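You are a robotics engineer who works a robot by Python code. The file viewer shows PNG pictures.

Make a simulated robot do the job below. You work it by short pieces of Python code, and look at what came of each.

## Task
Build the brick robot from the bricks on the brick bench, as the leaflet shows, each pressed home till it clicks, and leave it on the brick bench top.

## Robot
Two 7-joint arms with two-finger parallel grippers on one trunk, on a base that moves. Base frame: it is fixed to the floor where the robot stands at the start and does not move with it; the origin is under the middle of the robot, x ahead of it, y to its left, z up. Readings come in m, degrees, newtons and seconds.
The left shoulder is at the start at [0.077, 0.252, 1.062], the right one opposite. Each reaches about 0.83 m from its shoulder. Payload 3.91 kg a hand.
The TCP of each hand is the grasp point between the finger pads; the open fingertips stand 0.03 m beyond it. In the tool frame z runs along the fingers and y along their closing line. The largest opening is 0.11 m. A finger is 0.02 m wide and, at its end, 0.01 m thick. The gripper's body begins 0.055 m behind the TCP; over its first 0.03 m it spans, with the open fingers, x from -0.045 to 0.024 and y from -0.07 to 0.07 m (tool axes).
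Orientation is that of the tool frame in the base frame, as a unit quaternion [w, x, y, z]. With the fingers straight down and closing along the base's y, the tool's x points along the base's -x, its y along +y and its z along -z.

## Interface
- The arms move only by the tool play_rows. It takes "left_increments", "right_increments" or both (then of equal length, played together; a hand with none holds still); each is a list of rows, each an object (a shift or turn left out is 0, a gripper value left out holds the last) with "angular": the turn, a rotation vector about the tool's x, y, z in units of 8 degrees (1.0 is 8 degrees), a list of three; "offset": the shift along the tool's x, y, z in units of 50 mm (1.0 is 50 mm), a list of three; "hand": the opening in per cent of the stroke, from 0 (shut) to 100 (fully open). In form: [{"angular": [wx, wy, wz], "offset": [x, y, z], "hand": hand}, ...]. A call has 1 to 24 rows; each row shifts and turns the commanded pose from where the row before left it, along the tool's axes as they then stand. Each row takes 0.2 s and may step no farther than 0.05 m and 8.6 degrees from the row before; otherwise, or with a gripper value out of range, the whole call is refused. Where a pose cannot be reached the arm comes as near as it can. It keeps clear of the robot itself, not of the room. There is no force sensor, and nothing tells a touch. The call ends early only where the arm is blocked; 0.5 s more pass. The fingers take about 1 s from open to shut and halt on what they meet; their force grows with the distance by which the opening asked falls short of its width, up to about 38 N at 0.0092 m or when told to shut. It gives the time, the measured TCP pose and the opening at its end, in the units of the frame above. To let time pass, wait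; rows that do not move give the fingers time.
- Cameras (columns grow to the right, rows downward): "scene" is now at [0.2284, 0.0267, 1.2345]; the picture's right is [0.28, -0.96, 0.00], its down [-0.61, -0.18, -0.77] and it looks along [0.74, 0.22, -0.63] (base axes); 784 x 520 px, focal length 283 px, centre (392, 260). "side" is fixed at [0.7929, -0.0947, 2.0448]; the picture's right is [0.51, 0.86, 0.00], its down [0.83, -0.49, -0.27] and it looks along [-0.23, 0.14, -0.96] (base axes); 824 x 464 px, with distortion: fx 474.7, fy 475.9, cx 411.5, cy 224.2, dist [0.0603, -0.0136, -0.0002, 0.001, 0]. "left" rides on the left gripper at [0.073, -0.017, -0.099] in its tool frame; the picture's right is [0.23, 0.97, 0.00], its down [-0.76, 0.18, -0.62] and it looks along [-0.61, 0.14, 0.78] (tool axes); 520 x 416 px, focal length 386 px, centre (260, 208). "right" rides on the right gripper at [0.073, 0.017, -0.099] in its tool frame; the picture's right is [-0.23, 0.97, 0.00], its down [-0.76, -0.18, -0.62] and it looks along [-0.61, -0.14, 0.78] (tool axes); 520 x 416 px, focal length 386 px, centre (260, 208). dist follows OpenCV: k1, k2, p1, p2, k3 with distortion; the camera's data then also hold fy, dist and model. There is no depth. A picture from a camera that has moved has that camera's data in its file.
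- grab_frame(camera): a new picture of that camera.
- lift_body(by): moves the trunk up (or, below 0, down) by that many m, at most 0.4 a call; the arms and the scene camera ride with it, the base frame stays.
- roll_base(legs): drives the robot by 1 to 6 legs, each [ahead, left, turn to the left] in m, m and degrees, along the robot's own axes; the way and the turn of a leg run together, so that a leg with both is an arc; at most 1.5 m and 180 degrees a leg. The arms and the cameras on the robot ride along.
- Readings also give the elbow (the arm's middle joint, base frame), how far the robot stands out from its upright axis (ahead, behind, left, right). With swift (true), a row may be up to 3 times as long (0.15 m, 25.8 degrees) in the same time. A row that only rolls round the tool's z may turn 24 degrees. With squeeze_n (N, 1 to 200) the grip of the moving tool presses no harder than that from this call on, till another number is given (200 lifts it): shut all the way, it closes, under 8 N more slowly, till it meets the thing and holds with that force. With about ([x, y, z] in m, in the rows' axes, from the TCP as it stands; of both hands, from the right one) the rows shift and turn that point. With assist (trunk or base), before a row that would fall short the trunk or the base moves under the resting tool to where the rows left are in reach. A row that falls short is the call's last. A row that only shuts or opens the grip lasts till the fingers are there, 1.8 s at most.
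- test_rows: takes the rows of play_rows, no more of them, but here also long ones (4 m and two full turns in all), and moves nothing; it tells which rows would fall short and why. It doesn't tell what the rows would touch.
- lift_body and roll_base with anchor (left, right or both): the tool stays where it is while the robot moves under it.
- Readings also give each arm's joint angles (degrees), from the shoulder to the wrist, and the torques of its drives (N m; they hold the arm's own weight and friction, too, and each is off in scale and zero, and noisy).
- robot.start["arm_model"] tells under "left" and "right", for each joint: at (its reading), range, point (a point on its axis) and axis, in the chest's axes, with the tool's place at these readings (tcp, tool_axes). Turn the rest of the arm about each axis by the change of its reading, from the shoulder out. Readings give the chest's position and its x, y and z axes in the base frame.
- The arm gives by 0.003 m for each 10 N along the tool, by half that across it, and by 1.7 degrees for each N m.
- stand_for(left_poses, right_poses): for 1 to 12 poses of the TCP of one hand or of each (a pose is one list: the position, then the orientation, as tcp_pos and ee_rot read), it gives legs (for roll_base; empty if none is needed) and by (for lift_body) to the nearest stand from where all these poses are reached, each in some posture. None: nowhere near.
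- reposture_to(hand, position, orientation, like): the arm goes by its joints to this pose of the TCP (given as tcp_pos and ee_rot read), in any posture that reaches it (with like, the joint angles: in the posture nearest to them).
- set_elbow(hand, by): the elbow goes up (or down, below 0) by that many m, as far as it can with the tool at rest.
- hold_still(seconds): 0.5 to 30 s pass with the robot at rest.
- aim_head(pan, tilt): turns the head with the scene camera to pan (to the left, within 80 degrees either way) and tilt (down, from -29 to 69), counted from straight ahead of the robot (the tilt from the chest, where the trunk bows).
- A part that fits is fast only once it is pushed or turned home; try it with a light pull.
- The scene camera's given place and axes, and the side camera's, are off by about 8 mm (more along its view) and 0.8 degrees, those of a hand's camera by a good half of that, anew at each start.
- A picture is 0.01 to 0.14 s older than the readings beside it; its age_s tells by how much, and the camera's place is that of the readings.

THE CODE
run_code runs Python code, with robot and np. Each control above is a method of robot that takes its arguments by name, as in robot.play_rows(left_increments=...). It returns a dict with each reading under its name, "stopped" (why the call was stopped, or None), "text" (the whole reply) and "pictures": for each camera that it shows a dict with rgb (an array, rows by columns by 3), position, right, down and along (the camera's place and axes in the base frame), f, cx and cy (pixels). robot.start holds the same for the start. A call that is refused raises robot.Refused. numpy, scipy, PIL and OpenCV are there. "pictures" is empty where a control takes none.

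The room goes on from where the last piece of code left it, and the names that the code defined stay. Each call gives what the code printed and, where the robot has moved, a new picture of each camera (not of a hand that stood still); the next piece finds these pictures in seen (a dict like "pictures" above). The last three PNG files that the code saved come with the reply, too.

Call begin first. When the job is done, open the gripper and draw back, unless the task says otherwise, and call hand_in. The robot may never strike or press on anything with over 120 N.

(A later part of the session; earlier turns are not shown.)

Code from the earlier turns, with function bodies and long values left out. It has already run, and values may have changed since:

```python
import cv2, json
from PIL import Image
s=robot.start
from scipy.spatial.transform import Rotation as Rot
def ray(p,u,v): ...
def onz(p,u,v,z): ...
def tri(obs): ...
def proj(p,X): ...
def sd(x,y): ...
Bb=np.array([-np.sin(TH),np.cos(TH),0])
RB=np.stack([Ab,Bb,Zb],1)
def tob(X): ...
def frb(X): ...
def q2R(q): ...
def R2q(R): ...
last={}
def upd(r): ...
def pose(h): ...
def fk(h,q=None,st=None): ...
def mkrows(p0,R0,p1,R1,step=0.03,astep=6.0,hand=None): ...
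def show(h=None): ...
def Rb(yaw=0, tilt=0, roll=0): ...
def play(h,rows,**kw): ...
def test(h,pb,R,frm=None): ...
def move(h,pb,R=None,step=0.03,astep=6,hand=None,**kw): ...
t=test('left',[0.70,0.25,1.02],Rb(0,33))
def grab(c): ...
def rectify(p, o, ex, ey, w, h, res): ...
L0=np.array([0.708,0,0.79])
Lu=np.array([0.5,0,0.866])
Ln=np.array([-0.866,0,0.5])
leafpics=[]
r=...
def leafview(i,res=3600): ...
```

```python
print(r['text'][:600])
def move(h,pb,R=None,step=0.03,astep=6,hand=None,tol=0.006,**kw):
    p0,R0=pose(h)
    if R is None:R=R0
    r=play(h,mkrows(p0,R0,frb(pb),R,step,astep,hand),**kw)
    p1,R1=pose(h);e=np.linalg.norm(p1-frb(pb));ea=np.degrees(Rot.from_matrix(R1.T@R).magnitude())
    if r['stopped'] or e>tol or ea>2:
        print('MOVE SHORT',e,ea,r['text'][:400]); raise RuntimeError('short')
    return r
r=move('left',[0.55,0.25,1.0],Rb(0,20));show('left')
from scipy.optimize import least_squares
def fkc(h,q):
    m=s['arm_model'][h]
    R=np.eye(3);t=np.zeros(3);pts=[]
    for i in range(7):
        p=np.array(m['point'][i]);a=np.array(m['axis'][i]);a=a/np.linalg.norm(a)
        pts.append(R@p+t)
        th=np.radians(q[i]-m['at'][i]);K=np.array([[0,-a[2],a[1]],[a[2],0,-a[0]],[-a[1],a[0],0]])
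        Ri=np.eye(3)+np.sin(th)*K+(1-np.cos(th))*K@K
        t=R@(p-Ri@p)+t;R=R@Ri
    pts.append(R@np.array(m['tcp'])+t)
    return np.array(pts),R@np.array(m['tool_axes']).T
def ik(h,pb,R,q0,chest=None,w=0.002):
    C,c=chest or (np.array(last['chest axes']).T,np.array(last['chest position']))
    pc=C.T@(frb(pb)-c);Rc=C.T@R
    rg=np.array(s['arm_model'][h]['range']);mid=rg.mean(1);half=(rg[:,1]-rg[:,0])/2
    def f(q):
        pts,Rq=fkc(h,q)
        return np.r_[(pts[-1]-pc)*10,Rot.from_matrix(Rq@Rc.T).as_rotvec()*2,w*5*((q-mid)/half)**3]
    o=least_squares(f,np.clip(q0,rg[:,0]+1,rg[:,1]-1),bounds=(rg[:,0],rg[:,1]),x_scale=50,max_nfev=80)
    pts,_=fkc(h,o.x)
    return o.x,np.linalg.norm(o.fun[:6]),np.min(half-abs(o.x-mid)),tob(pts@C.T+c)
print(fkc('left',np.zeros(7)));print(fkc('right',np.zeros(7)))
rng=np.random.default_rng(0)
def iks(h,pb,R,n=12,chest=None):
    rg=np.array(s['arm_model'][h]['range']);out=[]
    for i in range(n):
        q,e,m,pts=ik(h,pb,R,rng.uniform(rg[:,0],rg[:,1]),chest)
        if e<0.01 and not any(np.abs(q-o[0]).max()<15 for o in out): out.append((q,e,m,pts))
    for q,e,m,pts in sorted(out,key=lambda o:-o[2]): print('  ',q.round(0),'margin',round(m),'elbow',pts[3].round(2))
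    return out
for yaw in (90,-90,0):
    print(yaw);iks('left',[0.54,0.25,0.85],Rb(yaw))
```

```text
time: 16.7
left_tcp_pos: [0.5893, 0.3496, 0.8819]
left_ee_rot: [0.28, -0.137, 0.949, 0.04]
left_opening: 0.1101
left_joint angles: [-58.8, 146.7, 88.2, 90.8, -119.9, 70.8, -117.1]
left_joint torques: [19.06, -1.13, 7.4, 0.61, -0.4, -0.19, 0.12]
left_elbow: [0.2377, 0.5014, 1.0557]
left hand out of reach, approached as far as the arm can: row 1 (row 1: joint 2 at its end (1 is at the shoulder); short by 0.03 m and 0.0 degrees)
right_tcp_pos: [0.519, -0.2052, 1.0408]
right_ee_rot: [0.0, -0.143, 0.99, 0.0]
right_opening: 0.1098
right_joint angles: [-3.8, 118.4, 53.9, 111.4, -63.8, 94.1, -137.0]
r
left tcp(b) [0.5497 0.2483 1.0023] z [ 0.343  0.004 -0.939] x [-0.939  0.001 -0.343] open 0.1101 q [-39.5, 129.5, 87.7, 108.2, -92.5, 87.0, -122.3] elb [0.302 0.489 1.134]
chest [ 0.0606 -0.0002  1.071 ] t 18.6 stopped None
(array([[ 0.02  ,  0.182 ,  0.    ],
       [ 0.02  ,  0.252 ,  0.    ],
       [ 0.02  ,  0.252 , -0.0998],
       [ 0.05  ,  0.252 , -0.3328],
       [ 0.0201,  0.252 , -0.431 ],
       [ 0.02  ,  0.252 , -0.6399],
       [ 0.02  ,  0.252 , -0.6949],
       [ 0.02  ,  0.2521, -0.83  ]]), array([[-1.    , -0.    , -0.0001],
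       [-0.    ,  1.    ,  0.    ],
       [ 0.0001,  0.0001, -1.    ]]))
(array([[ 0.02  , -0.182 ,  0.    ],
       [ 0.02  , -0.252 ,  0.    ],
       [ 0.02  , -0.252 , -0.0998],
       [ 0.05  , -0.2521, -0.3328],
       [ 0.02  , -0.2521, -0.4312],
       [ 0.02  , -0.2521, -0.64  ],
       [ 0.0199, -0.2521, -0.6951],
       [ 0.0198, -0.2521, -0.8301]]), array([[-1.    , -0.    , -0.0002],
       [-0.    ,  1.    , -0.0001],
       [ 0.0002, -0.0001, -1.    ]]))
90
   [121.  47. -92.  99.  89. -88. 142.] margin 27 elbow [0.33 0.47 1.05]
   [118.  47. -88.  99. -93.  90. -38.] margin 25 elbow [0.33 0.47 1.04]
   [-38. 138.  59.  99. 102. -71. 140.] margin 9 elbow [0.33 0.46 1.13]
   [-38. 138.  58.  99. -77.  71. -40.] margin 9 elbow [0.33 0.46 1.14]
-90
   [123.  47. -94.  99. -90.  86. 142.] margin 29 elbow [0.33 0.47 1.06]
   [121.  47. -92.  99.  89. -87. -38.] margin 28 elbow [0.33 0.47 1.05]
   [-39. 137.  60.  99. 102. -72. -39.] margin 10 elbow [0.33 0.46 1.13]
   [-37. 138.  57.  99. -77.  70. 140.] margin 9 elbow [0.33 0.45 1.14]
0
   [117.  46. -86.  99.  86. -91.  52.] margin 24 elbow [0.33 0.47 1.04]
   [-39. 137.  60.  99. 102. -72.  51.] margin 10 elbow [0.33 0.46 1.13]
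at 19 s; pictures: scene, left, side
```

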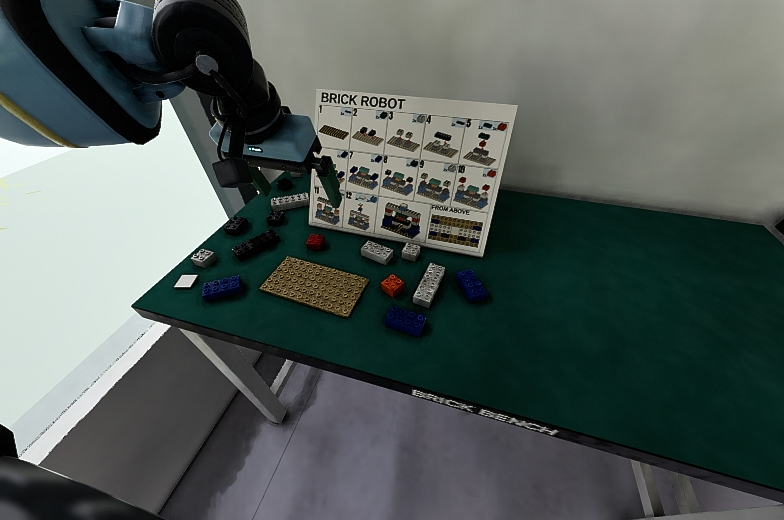

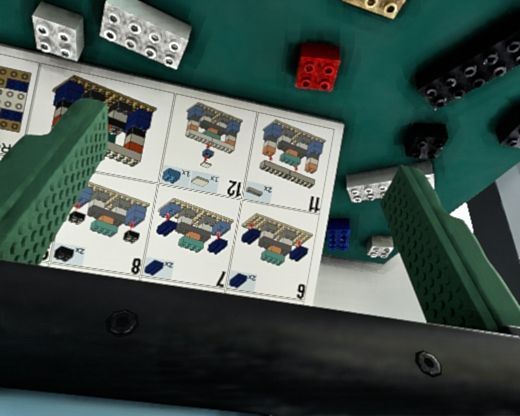

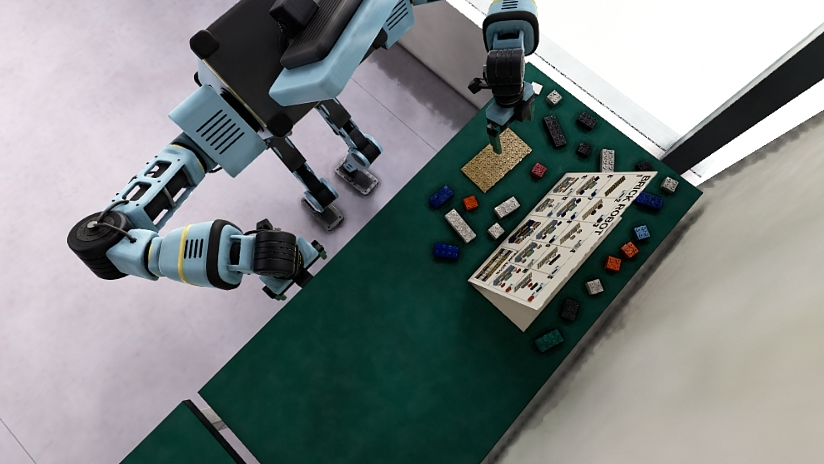

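```python
r=move('left',[0.48,0.25,1.06],Rb(0,20))
r=upd(robot.roll_base(legs=[[0.0,-0.27,0]]));show()
for su,bs in [(0.19,[0.07,-0.01]),(0.12,[-0.01,0.07]),(0.06,[0.07,-0.01])]:
    for b in bs:
        pb=L0+Lu*su+Ln*0.085;pb[1]=b
        r=move('left',pb,Rb(0,33))
        leafpics.append((su,b,grab('left')))
r=move('left',[0.52,0.0,1.05],Rb(0,20))
Image.fromarray(np.vstack([leafview(i) for i in (9,10)])).save('a.png')
Image.fromarray(np.vstack([leafview(i) for i in (12,11)])).save('b.png')
Image.fromarray(np.vstack([leafview(i) for i in (13,14)])).save('c.png')
```

```text
left tcp(b) [ 0.4791 -0.0105  1.0592] z [ 0.348 -0.001 -0.938] x [-0.938 -0.008 -0.348] open 0.1101 q [-30.2, 124.6, 91.2, 117.8, -83.3, 94.1, -117.2] elb [0.264 0.246 1.153]
right tcp(b) [ 0.4437 -0.6056  1.0417] z [ 0.  0. -1.] x [-1.    -0.007  0.   ] open 0.1098 q [-3.1, 118.5, 54.3, 111.1, -63.3, 94.8, -137.1] elb [ 0.202 -0.798  1.192]
chest [ 0.0624 -0.2651  1.0675] t 22.8 stopped None
at 34 s; pictures: scene, right, left, side, a.png, b.png, c.png
```

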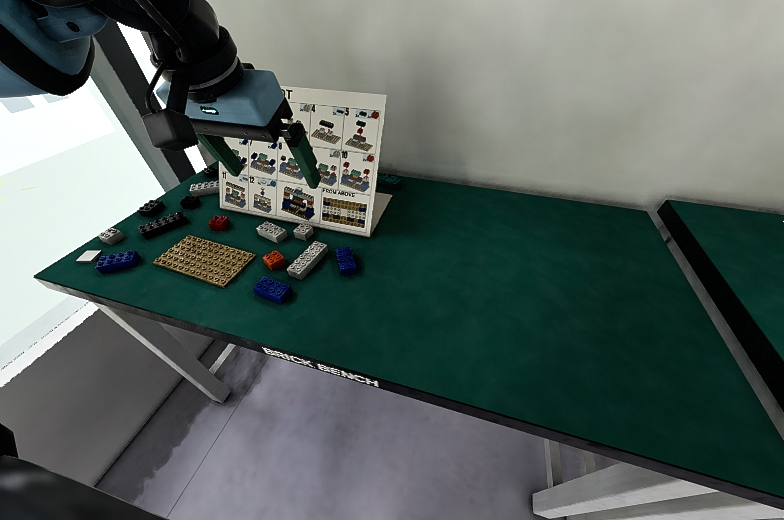

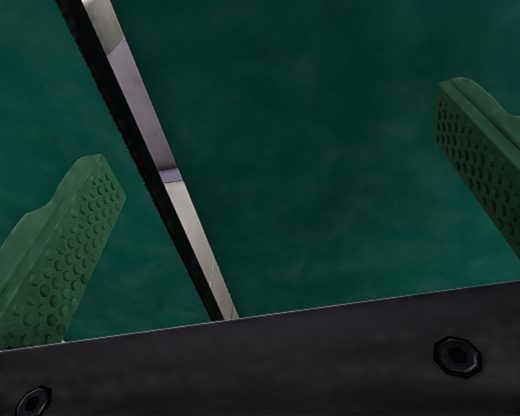

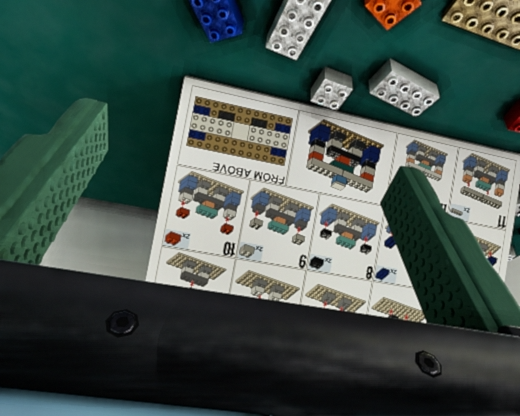

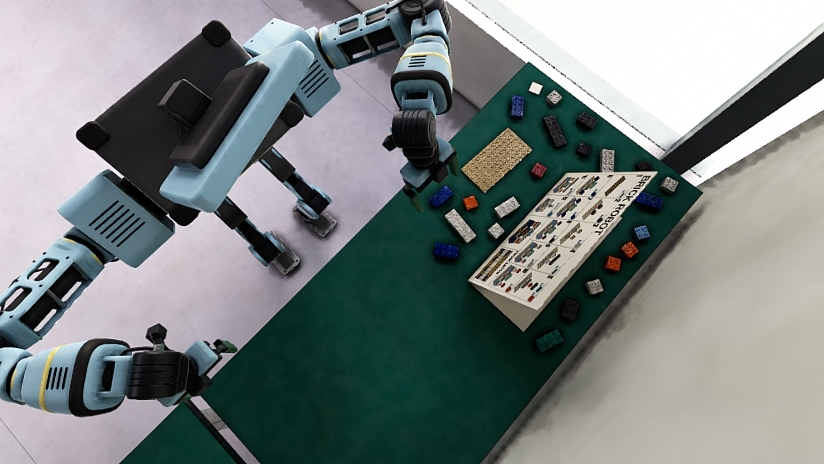

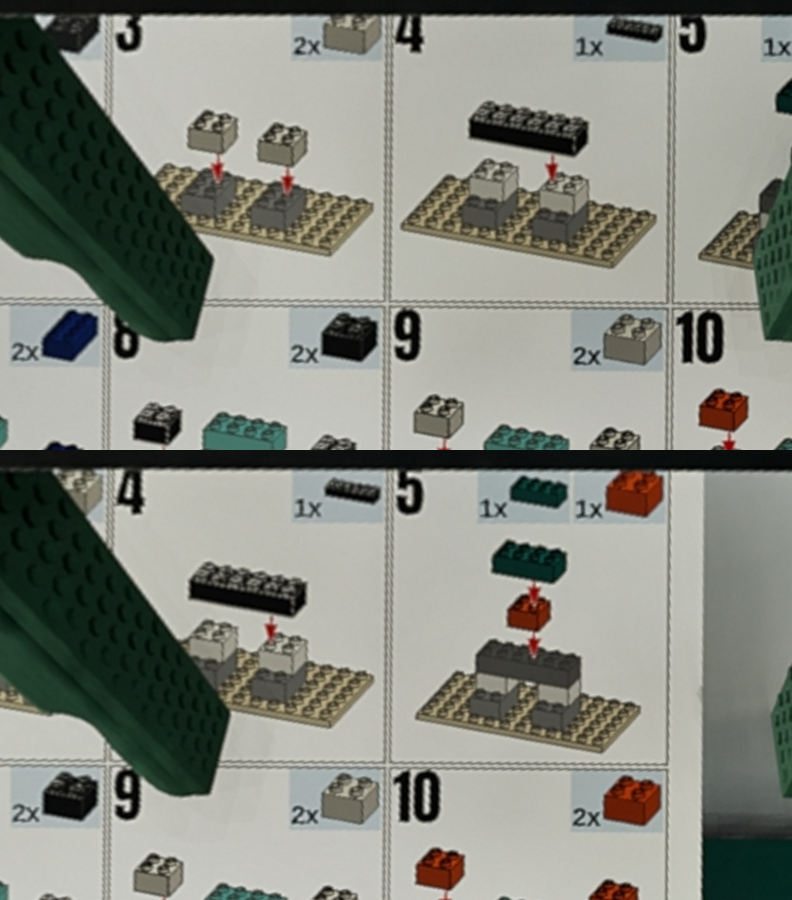

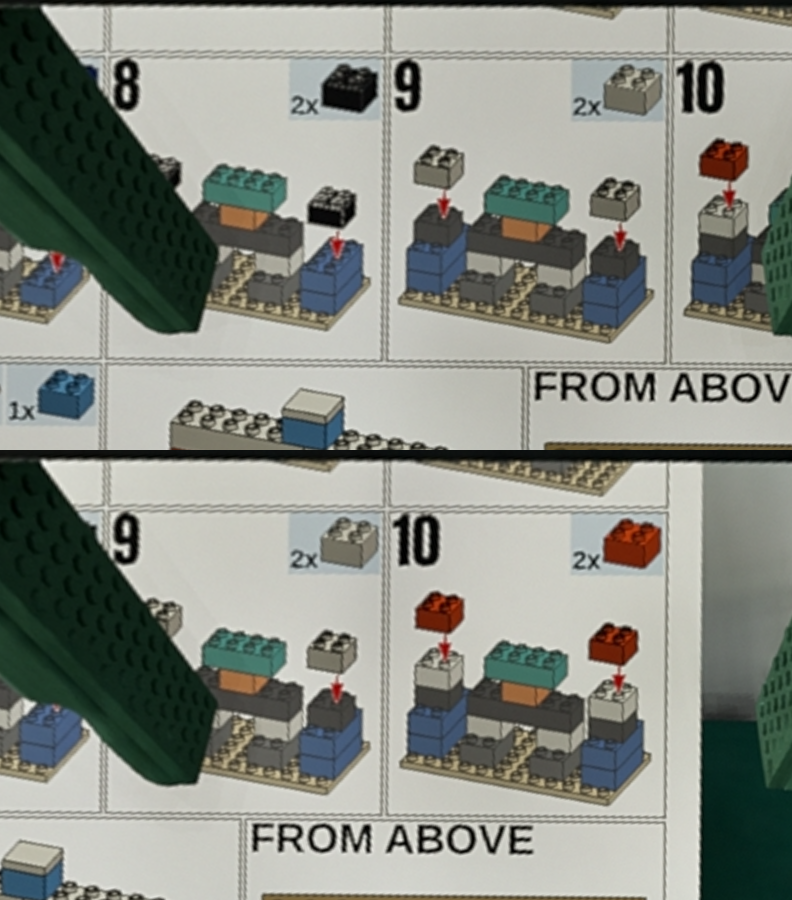

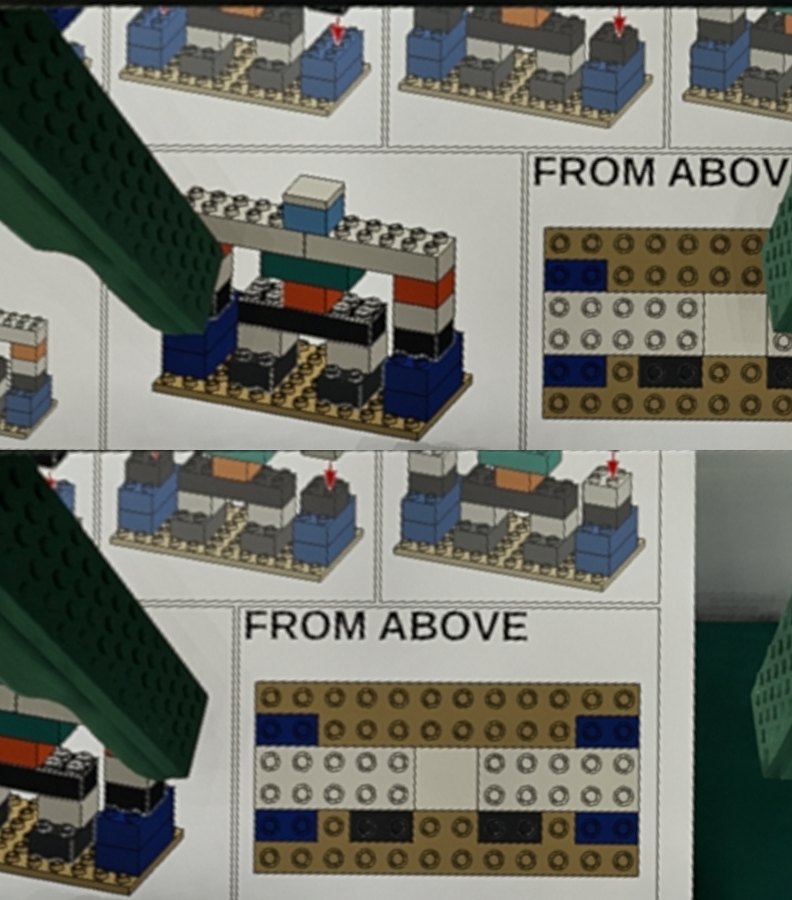

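```python
r=move('left',[0.45,0.0,1.08],Rb(0,0));show()
q,e,m,pts=ik('left',[0.45,0.0,1.05],Rb(0),np.array([117,46,-86,99,86,-91,52.]));print(q,e,m,pts[3])
try:
    r=upd(robot.reposture_to(hand='left',position=frb([0.45,0.0,1.05]).tolist(),orientation=R2q(Rb(0)),like=q.tolist()));print(r['text'])
except robot.Refused as ex: print('refused',ex)
iks('right',[0.45,-0.5,1.0],Rb(0),n=20);
```

```text
left tcp(b) [0.4515 0.0007 1.0803] z [ 0.001 -0.004 -1.   ] x [-1.    -0.007 -0.001] open 0.1101 q [-22.4, 128.0, 82.1, 106.9, -63.2, 102.4, -123.7] elb [0.263 0.233 1.188]
right tcp(b) [ 0.4433 -0.6059  1.0417] z [ 0.  0. -1.] x [-1.    -0.007  0.   ] open 0.1098 q [-3.8, 118.4, 54.1, 111.4, -63.8, 94.2, -137.0] elb [ 0.203 -0.798  1.196]
chest [ 0.0615 -0.2652  1.0709] t 35.0 stopped None
[ 144.7526   53.4542  -85.8746  110.3207  110.8088 -105.6641   59.654 ] 4.793671508799758e-05 9.335872919825135 [0.2779 0.2386 1.1469]
time: 45.0
left_tcp_pos: [0.432, 0.1273, 1.0497]
left_ee_rot: [-0.001, -0.142, 0.99, 0.001]
left_opening: 0.1101
left_joint angles: [139.6, 53.3, -80.7, 110.6, 108.8, -107.9, 60.5]
left_joint torques: [13.19, -3.02, 6.22, -1.89, -0.03, 0.14, 0.09]
left_elbow: [0.2032, 0.3105, 1.1366]
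right_tcp_pos: [0.5972, -0.4551, 1.0416]
right_ee_rot: [0.0, -0.147, 0.989, 0.0]
right_opening: 0.1098
right_joint angles: [-4.3, 118.3, 53.7, 111.7, -64.1, 93.6, -137.0]
right_joint torques: [10.98, 8.17, 6.51, -3.35, 0.0, -0.05, -0.07]
right_elbow: [0.4207, -0.7085, 1.1962]
trunk travel left (down, up): [-0.325, 0.189]
robot x, y, heading: [0.0752, -0.2557, 17.0]
stands out: [0.502, 0.311, 0.572, 0.611]
chest position: [0.1342, -0.2374, 1.0764]
chest axes: [[0.81, 0.249, -0.5309], [-0.2937, 0.9559, 0.0001], [0.5075, 0.1559, 0.8474]]
head pan, tilt: [15.1, 45.1]
   [-17. 131.  62. 116. 115. -83.  59.] margin 16 elbow [ 0.27 -0.75  1.21]
   [ -16.  131.   61.  116.  -64.   83. -121.] margin 16 elbow [ 0.27 -0.75  1.22]
   [ 139.   53.  -88.  116.  -74.   99. -115.] margin 16 elbow [ 0.3  -0.76  1.13]
   [ 139.   53.  -87.  116.  106. -100.   65.] margin 15 elbow [ 0.3  -0.76  1.13]
at 45 s; pictures: scene, left, side
```

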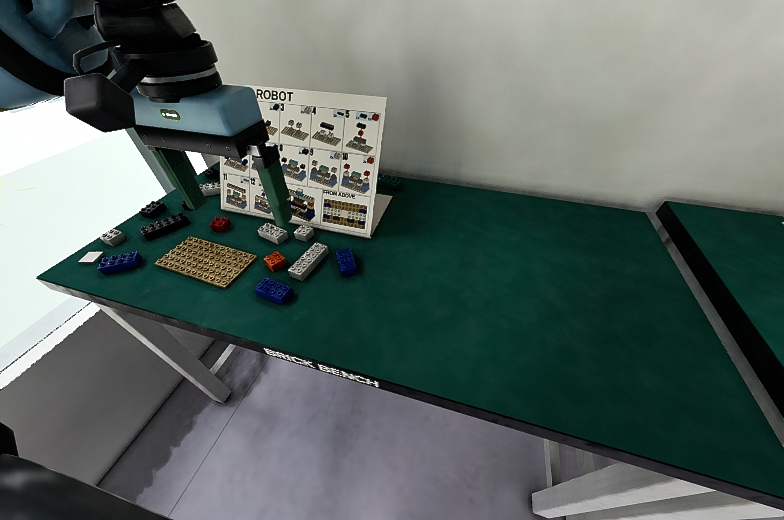

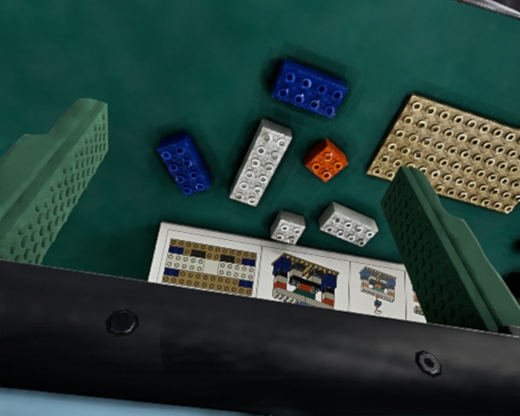

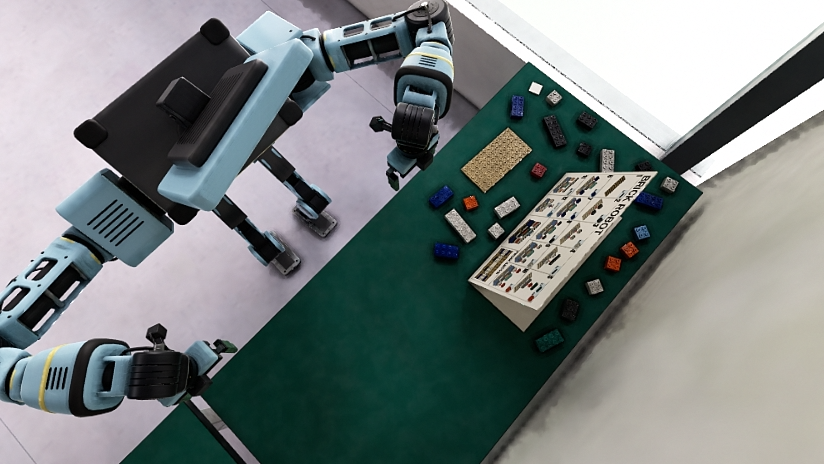

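```python
q,e,m,pts=ik('right',[0.45,-0.5,1.05],Rb(0),np.array([139,53,-87,116,106,-100,65.]));print(q,e,m,pts[3])
try:
    r=upd(robot.reposture_to(hand='right',position=frb([0.45,-0.5,1.05]).tolist(),orientation=R2q(Rb(0)),like=q.tolist()));show()
except robot.Refused as ex: print('refused',ex)
trunk=[]
def rec(): 
    C=np.array(last['chest axes']);trunk.append((tob(last['chest position']),np.degrees(np.arcsin(-C[0,2])),last['trunk travel left (down, up)']));print(trunk[-1])
rec()
for d in (0.06,0.06,0.06):
    r=upd(robot.lift_body(by=d));rec()
show();print(r['text'])
```

```text
[ 144.0701   50.9414  -85.9403  111.8815  111.2432 -104.0227   64.6482] 4.4140126566660345e-05 10.977299860669419 [ 0.2983 -0.755   1.155 ]
left tcp(b) [ 0.4505 -0.0006  1.0494] z [-0.002  0.002 -1.   ] x [-1.     0.003  0.002] open 0.1101 q [141.5, 53.3, -82.1, 110.4, 109.6, -107.5, 60.2] elb [0.281 0.237 1.137]
right tcp(b) [ 0.4501 -0.4997  1.05  ] z [-0.001  0.004 -1.   ] x [-1.     0.001  0.001] open 0.1098 q [141.3, 50.7, -81.5, 111.5, 110.6, -106.5, 65.5] elb [ 0.302 -0.755  1.14 ]
chest [ 0.0615 -0.2663  1.0726] t 51.4 stopped None
(array([ 0.0615, -0.2663,  1.0726]), np.float64(32.3032300376039), [-0.325, 0.189])
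(array([ 0.0516, -0.2664,  1.1271]), np.float64(28.35283923868883), [-0.385, 0.129])
(array([ 0.0337, -0.2656,  1.1926]), np.float64(21.610812024660877), [-0.445, 0.069])
(array([-0.0047, -0.2679,  1.2539]), np.float64(9.630872294028507), [-0.505, 0.009])
left tcp(b) [ 0.4523 -0.0003  1.2272] z [-0.006  0.003 -1.   ] x [-1.     0.001  0.006] open 0.1101 q [104.7, 44.9, -68.1, 96.4, 97.2, -115.2, 53.2] elb [0.263 0.205 1.287]
right tcp(b) [ 0.4516 -0.5009  1.2266] z [-0.006  0.001 -1.   ] x [-1.     0.001  0.006] open 0.1098 q [104.3, 42.6, -67.5, 97.8, 97.7, -114.9, 58.3] elb [ 0.279 -0.719  1.287]
chest [-0.0047 -0.2679  1.2539] t 55.3 stopped None
time: 55.3
left_tcp_pos: [0.4337, 0.1282, 1.2272]
left_ee_rot: [-0.003, -0.143, 0.99, 0.001]
left_opening: 0.1101
left_joint angles: [104.7, 44.9, -68.1, 96.4, 97.2, -115.2, 53.2]
left_joint torques: [15.69, -0.74, 6.71, -0.43, -0.02, 0.04, 0.07]
left_elbow: [0.1942, 0.2709, 1.2871]
right_tcp_pos: [0.5753, -0.352, 1.2266]
right_ee_rot: [-0.003, -0.143, 0.99, 0.0]
right_opening: 0.1098
right_joint angles: [104.3, 42.6, -67.5, 97.8, 97.7, -114.9, 58.3]
right_joint torques: [16.47, 0.59, 6.89, -0.48, 0.1, -0.13, -0.02]
right_elbow: [0.4713, -0.61, 1.2872]
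trunk travel left (down, up): [-0.505, 0.009]
robot x, y, heading: [0.0752, -0.2557, 17.0]
stands out: [0.506, 0.28, 0.544, 0.534]
chest position: [0.0716, -0.2582, 1.2539]
chest axes: [[0.9424, 0.2896, -0.1673], [-0.2937, 0.9559, 0.0001], [0.16, 0.0491, 0.9859]]
head pan, tilt: [15.1, 45.1]
at 55 s; pictures: scene, right, left, side
```

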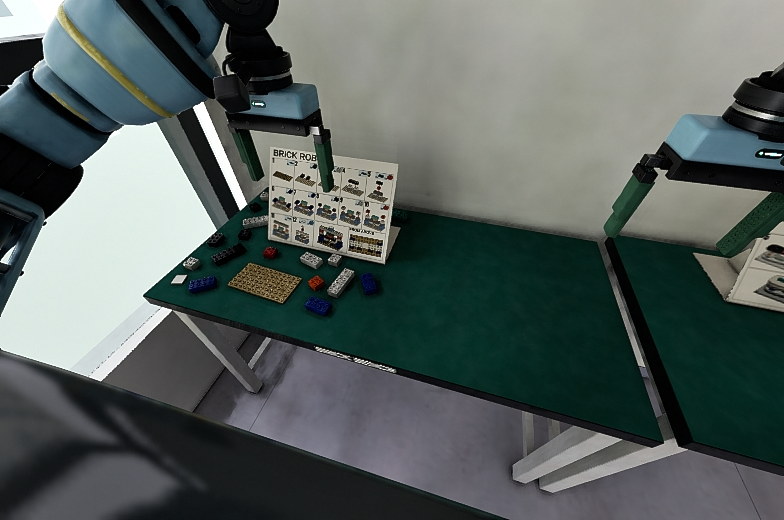

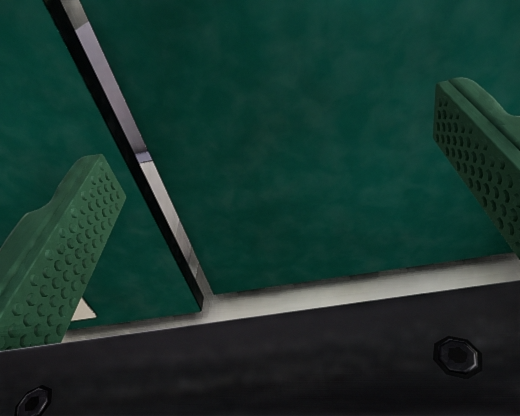

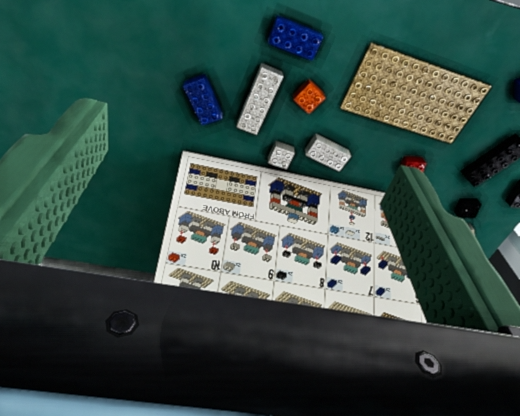

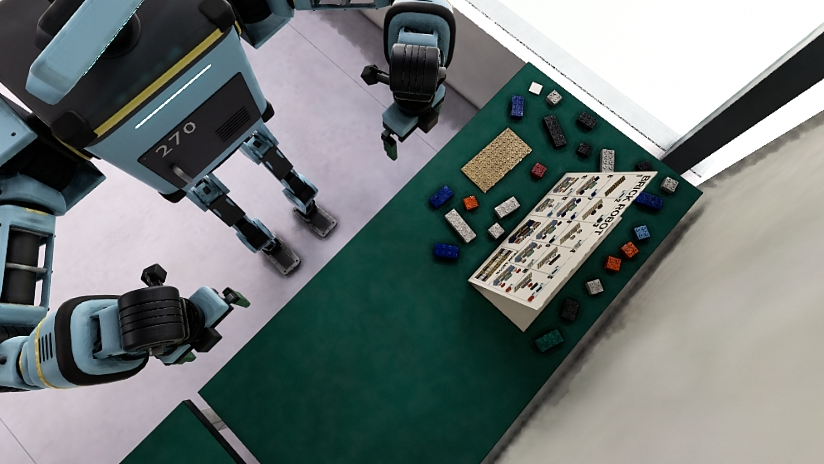

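```python
r=upd(robot.lift_body(by=-0.07));rec()
move('left',[0.42,0.0,1.05],Rb(0));move('right',[0.42,-0.5,1.05],Rb(0))
r=upd(robot.roll_base(legs=[[0.15,0,-0.4]]));show();print(last['stands out'])
print(test('right',[0.86,-0.30,0.95],Rb(75,35))['text'])
print(ik('right',[0.86,-0.30,0.95],Rb(75,35),np.array(last['right_joint angles'])))
```

```text
(array([ 0.0365, -0.2662,  1.1836]), np.float64(22.71825795299996), [-0.435, 0.079])
left tcp(b) [0.5721 0.0004 1.0502] z [-0.002  0.002 -1.   ] x [-1.     0.005  0.002] open 0.1101 q [118.8, 58.0, -84.7, 119.5, 97.9, -97.5, 61.5] elb [0.404 0.256 1.198]
right tcp(b) [ 0.5672 -0.5023  1.0524] z [-0.002  0.002 -1.   ] x [-1.     0.007  0.002] open 0.1098 q [117.1, 54.7, -82.2, 121.1, 97.9, -98.2, 67.7] elb [ 0.423 -0.771  1.192]
chest [ 0.1862 -0.2647  1.1813] t 61.1 stopped None
[0.472, 0.28, 0.586, 0.573]
every row is in reach
(array([101.5533,  -0.4864, -61.0409,  22.2403,  88.8265, -70.6262, -60.2217]), np.float64(0.00027587176815189226), np.float64(20.240334459693813), array([[ 0.2053, -0.4466,  1.1735],
       [ 0.2056, -0.5166,  1.1735],
       [ 0.3035, -0.5154,  1.1538],
       [ 0.5344, -0.4863,  1.1221],
       [ 0.6356, -0.4768,  1.1063],
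       [ 0.8318, -0.4052,  1.1057],
       [ 0.8399, -0.3747,  1.0606],
       [ 0.86  , -0.3   ,  0.95  ]]))
at 61 s; pictures: scene, right, left, side
```

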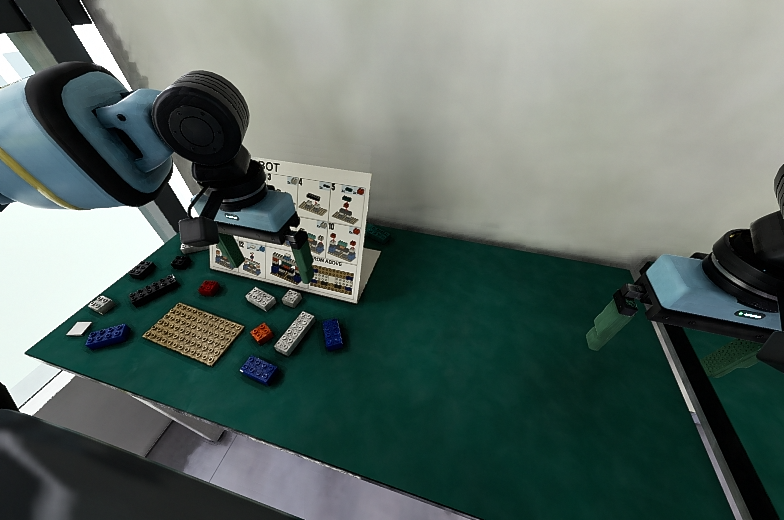

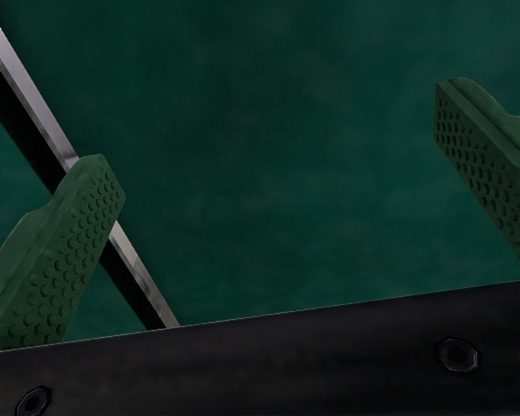

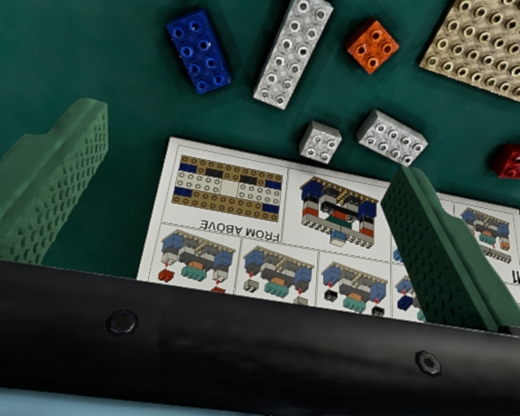

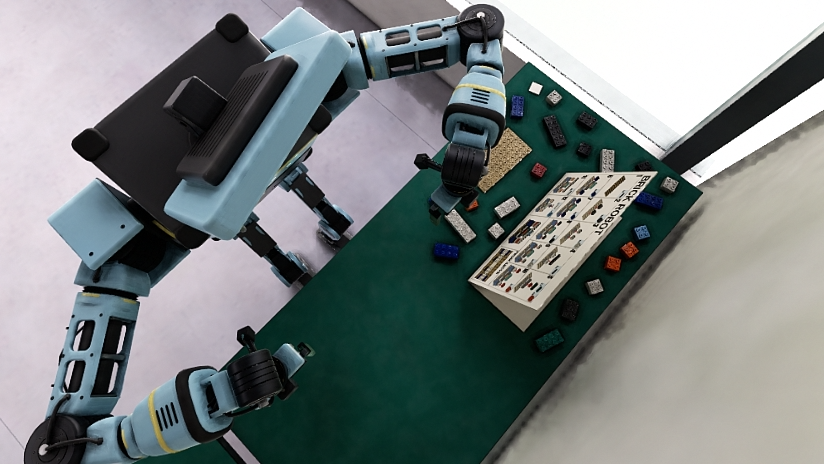

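```python
move('right',[0.84,-0.30,0.96],Rb(75,35));show('right')
p=grab('right');backpics=[p]
Image.fromarray(p['rgb'][::-1,::-1]).resize((1040,832),Image.LANCZOS).save('a.png')
```

```text
right tcp(b) [ 0.8401 -0.2982  0.9608] z [ 0.148  0.554 -0.819] x [-0.209 -0.792 -0.574] open 0.1098 q [101.6, 9.0, -72.4, 42.1, 96.2, -67.3, -48.7] elb [ 0.535 -0.54   1.118]
chest [ 0.1873 -0.2648  1.1814] t 64.4 stopped None
at 64 s; pictures: scene, right, side, a.png
```

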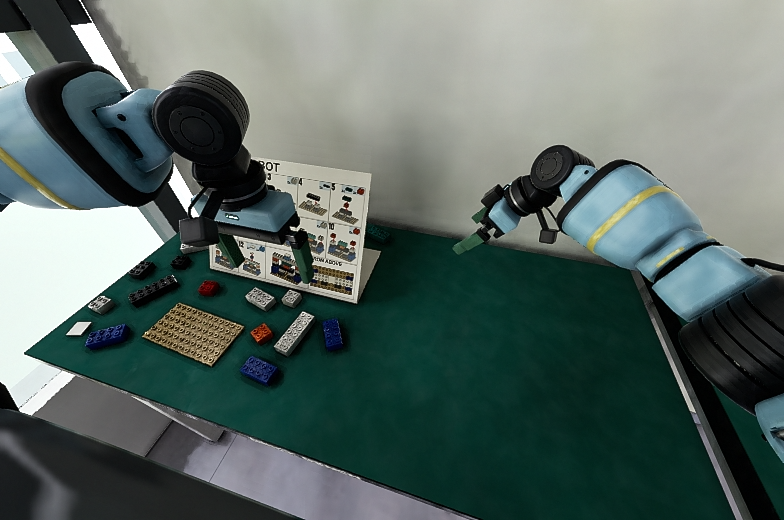

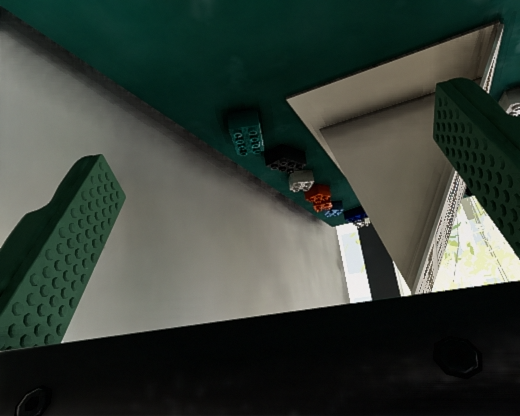

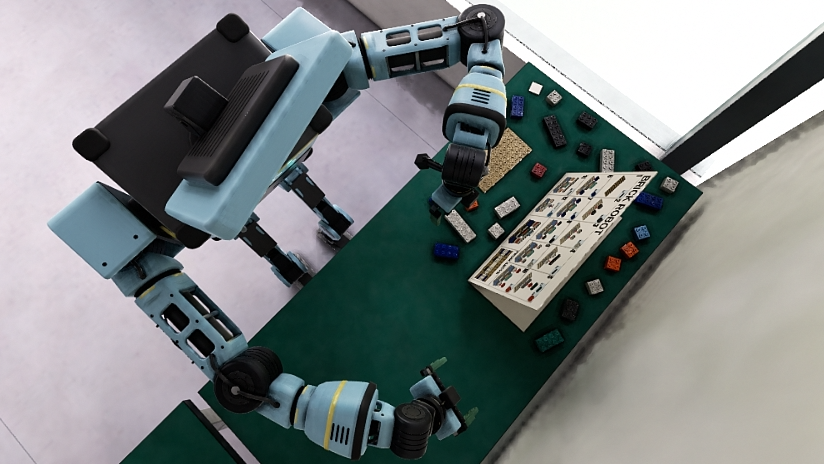

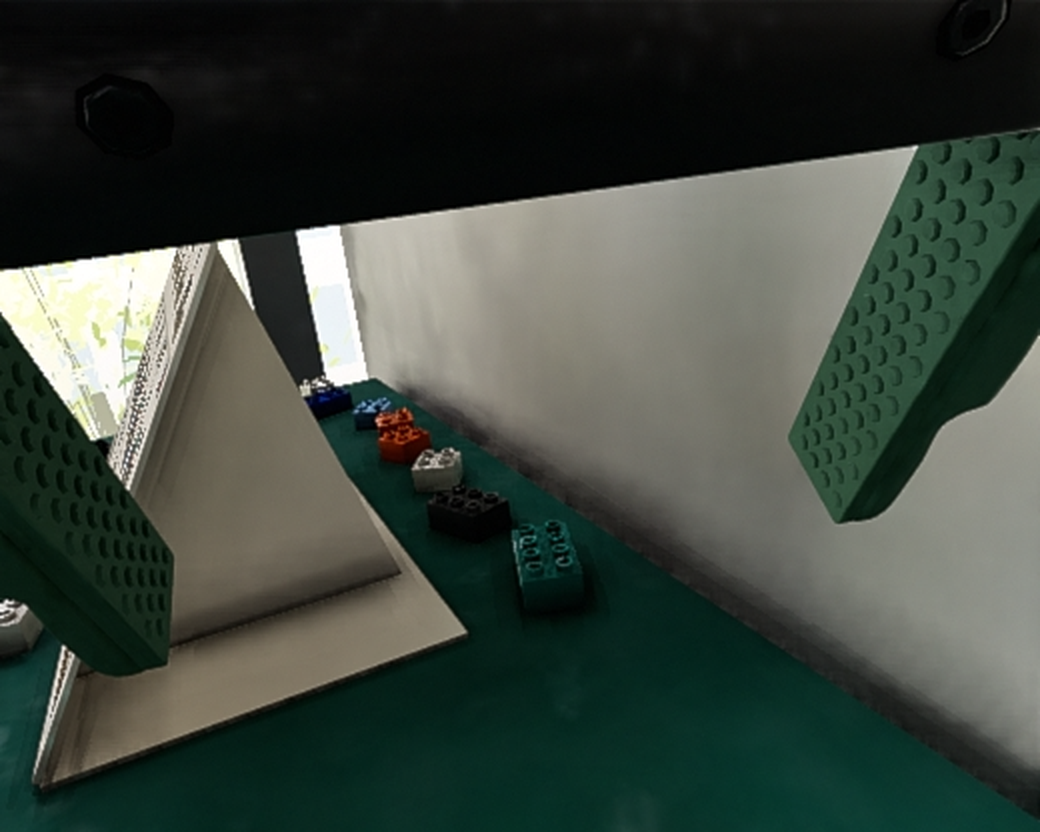

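```python
move('right',[0.55,-0.50,1.05],Rb(0,0))
move('left',[0.52,0.0,1.05],Rb(0,0))
r=upd(robot.roll_base(legs=[[-0.04,0.24,0]]));show()
SP=s['pictures']['side']
inv=dict(tile=(502,153),g1=(577,188),bl1=(430,224),k26=(578,323),k23a=(710,279),k22a=(699,395),g26a=(790,440),k22b=(935,463),g2=(1038,535),bl2=(957,601),lb=(927,726),o2=(878,797),o3=(812,852),g3=(738,945),k23b=(640,1038),teal=(556,1163),red=(515,479),g24=(388,627),g4=(344,720),o1=(242,610),bl3=(125,585),g26b=(201,701),bl4=(146,801))
for k,(x,y) in inv.items(): print(k,tob(onz(*sd(x,y),0.81)).round(3))
move('left',[0.54,0.25,0.90],Rb(0));show('left')
```

```text
left tcp(b) [0.4807 0.2377 1.0515] z [-0.002  0.    -1.   ] x [-1.     0.009  0.002] open 0.1101 q [119.1, 62.9, -82.6, 130.6, 100.5, -97.9, 68.0] elb [0.341 0.509 1.193]
right tcp(b) [ 0.5089 -0.2631  1.0502] z [-0.002  0.002 -1.   ] x [-1.     0.005  0.002] open 0.1098 q [117.0, 56.1, -81.2, 125.1, 98.8, -98.5, 70.1] elb [ 0.375 -0.535  1.19 ]
chest [ 0.1491 -0.0262  1.1786] t 71.3 stopped None
tile [0.482 0.482 0.81 ]
g1 [0.54  0.496 0.81 ]
bl1 [0.48  0.403 0.81 ]
k26 [0.607 0.414 0.81 ]
k23a [0.654 0.503 0.81 ]
k22a [0.703 0.427 0.81 ]
g26a [0.769 0.442 0.81 ]
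k22b [0.852 0.495 0.81 ]
g2 [0.933 0.498 0.81 ]
bl2 [0.921 0.423 0.81 ]
lb [0.958 0.338 0.81 ]
o2 [0.963 0.277 0.81 ]
o3 [0.954 0.219 0.81 ]
g3 [0.956 0.137 0.81 ]
k23b [0.947 0.047 0.81 ]
teal [ 0.956 -0.05   0.81 ]
red [0.649 0.292 0.81 ]
g24 [0.654 0.15  0.81 ]
g4 [0.675 0.08  0.81 ]
o1 [0.574 0.092 0.81 ]
bl3 [0.503 0.051 0.81 ]
g26b [0.596 0.024 0.81 ]
bl4 [ 0.615 -0.052  0.81 ]
left tcp(b) [0.5398 0.2501 0.9001] z [ 0.001  0.006 -1.   ] x [-1.     0.001 -0.001] open 0.1101 q [102.8, 58.9, -92.4, 117.7, 79.7, -82.7, 59.5] elb [0.359 0.499 1.134]
chest [ 0.1461 -0.0252  1.1799] t 73.6 stopped None
at 74 s; pictures: scene, right, left, side
```

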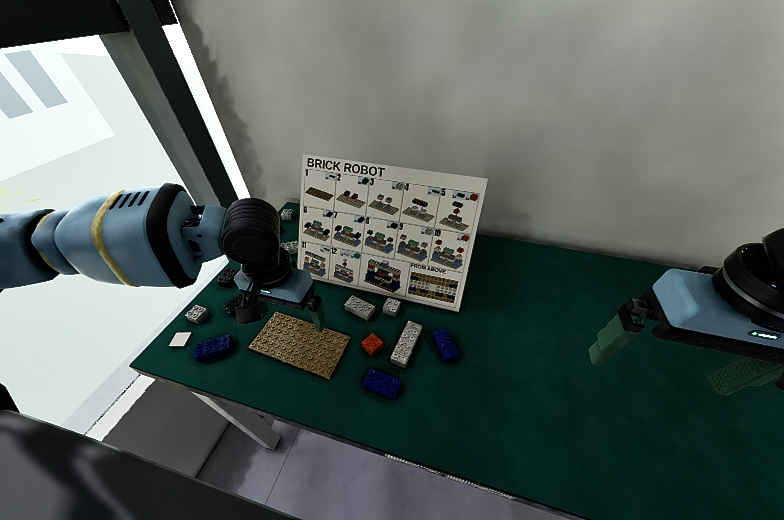

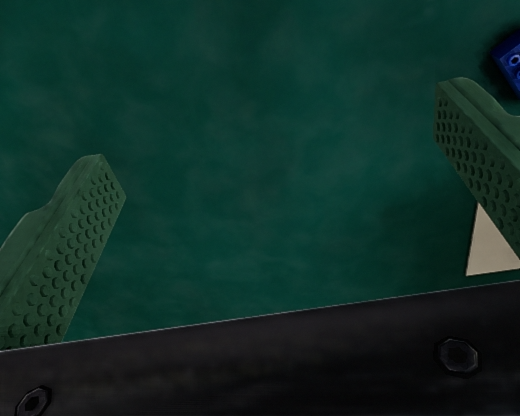

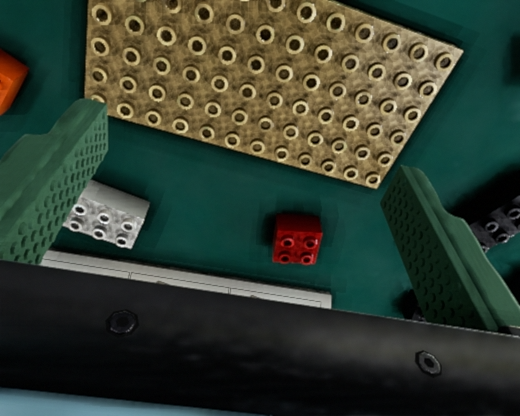

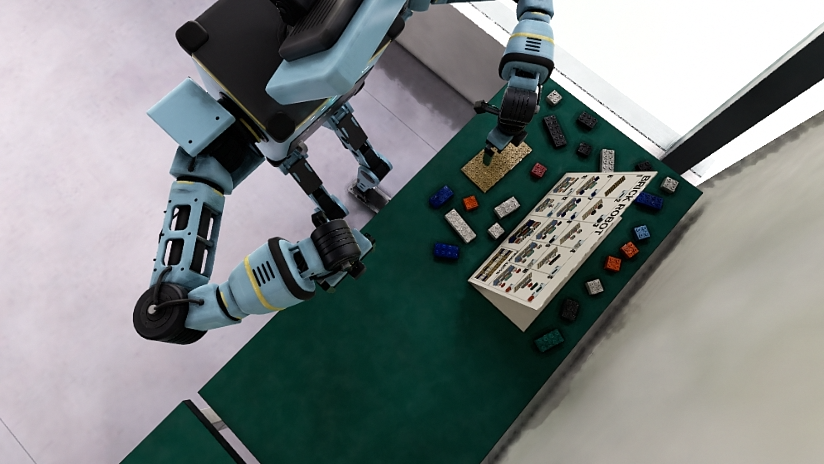

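```python
cal=[]
def calshot(h,yaw,tilt,roll,z,off=0.03,side=0.0,c=(0.538,0.25)):
    R=Rb(yaw,tilt,roll)
    # put the plate centre along a direction ~22 deg off tool z, seen from the camera
    d=R@np.array([-0.36,0.1*(1 if h=='left' else -1)+side,0.93]);d/=np.linalg.norm(d)
    cam_t=np.array([0.073,-0.017*(1 if h=='left' else -1),-0.099])
    camz=z+(R@cam_t)[2]
    cam=frb([c[0],c[1],0.795])-d*(camz-0.795)/(-d[2])
    pb=tob(cam-R@cam_t)
    move(h,pb,R)
    upd(robot.hold_still(seconds=0.5))
    p=grab(h);p['h']=h;p['q']=last[h+'_joint angles'];cal.append(p);return p
for args in [(0,0,0,0.90),(0,0,0,0.86),(30,0,0,0.87),(60,0,0,0.92),(90,0,0,0.86),(90,0,0,0.93),(90,-15,0,0.88),(45,10,10,0.88),(0,15,0,0.88),(0,-15,0,0.89),(-30,0,-12,0.88),(-60,0,0,0.91),(-90,0,0,0.86),(-90,0,0,0.93),(-90,15,0,0.88),(-135,0,0,0.89)]:
    p=calshot('left',*args)
    t,R=p['tcp'];print(args,R.T@(p['position']-t),R.T@p['along'],p['q'])
ims=[c['rgb'] for c in cal]
Image.fromarray(np.vstack([np.hstack(ims[i*4:i*4+4]) for i in range(4)])).resize((1560,1248)).save('a.png')
```

```text
(0, 0, 0, 0.9) [ 0.0716 -0.0166 -0.0995] [-0.6081  0.1409  0.7813] [102.5, 59.0, -92.2, 119.1, 80.0, -82.6, 60.8]
(0, 0, 0, 0.86) [ 0.0726 -0.018  -0.0986] [-0.6059  0.141   0.783 ] [98.2, 57.4, -93.6, 114.1, 75.7, -78.3, 58.3]
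(30, 0, 0, 0.87) [ 0.0716 -0.0168 -0.0998] [-0.6064  0.1426  0.7822] [98.6, 57.6, -92.0, 115.1, 76.5, -80.6, 89.0]
(60, 0, 0, 0.92) [ 0.0717 -0.0166 -0.1007] [-0.6088  0.1418  0.7804] [102.5, 57.4, -88.3, 118.9, 81.6, -86.6, 121.4]
(90, 0, 0, 0.86) [ 0.0737 -0.018  -0.0975] [-0.6069  0.1435  0.7817] [95.9, 59.3, -90.5, 115.7, 75.2, -80.2, 147.8]
(90, 0, 0, 0.93) [ 0.0729 -0.0193 -0.0994] [-0.6048  0.1454  0.7829] [101.6, 56.3, -85.4, 117.8, 81.9, -88.6, 151.4]
(90, -15, 0, 0.88) [ 0.0739 -0.017  -0.0982] [-0.6072  0.1412  0.7819] [93.0, 67.6, -85.0, 113.3, 88.9, -69.7, 133.4]
(45, 10, 10, 0.88) [ 0.0741 -0.0186 -0.0978] [-0.6062  0.1419  0.7825] [101.7, 47.2, -95.0, 115.4, 72.1, -94.6, 115.6]
(0, 15, 0, 0.88) [ 0.0726 -0.0173 -0.0982] [-0.6067  0.1422  0.782 ] [101.3, 64.6, -98.6, 131.7, 58.3, -74.4, 72.2]
(0, -15, 0, 0.89) [ 0.0711 -0.0181 -0.0987] [-0.6071  0.1438  0.7815] [104.9, 50.3, -95.8, 100.6, 94.3, -88.3, 50.3]
(-30, 0, -12, 0.88) [ 0.0724 -0.0166 -0.0992] [-0.607   0.1423  0.7819] [101.8, 61.2, -94.0, 109.3, 91.6, -74.9, 16.4]
(-60, 0, 0, 0.91) [ 0.0722 -0.0166 -0.098 ] [-0.6067  0.1429  0.7819] [106.4, 61.0, -95.7, 120.5, 81.1, -81.9, 0.6]
(-90, 0, 0, 0.86) [ 0.0737 -0.0147 -0.0985] [-0.6059  0.1407  0.783 ] [102.8, 56.2, -100.0, 115.6, 76.9, -76.0, -28.6]
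(-90, 0, 0, 0.93) [ 0.0731 -0.0156 -0.0978] [-0.6084  0.1409  0.7811] [109.0, 63.0, -94.9, 120.8, 83.8, -83.4, -31.8]
(-90, 15, 0, 0.88) [ 0.0733 -0.0152 -0.0976] [-0.6071  0.1413  0.7819] [99.7, 67.5, -94.0, 114.4, 89.1, -66.7, -45.2]
(-135, 0, 0, 0.89) [ 0.0737 -0.0169 -0.0996] [-0.6057  0.1409  0.7831] [107.7, 59.3, -100.2, 117.7, 80.6, -77.9, -75.5]
at 106 s; pictures: scene, left, side, a.png
```

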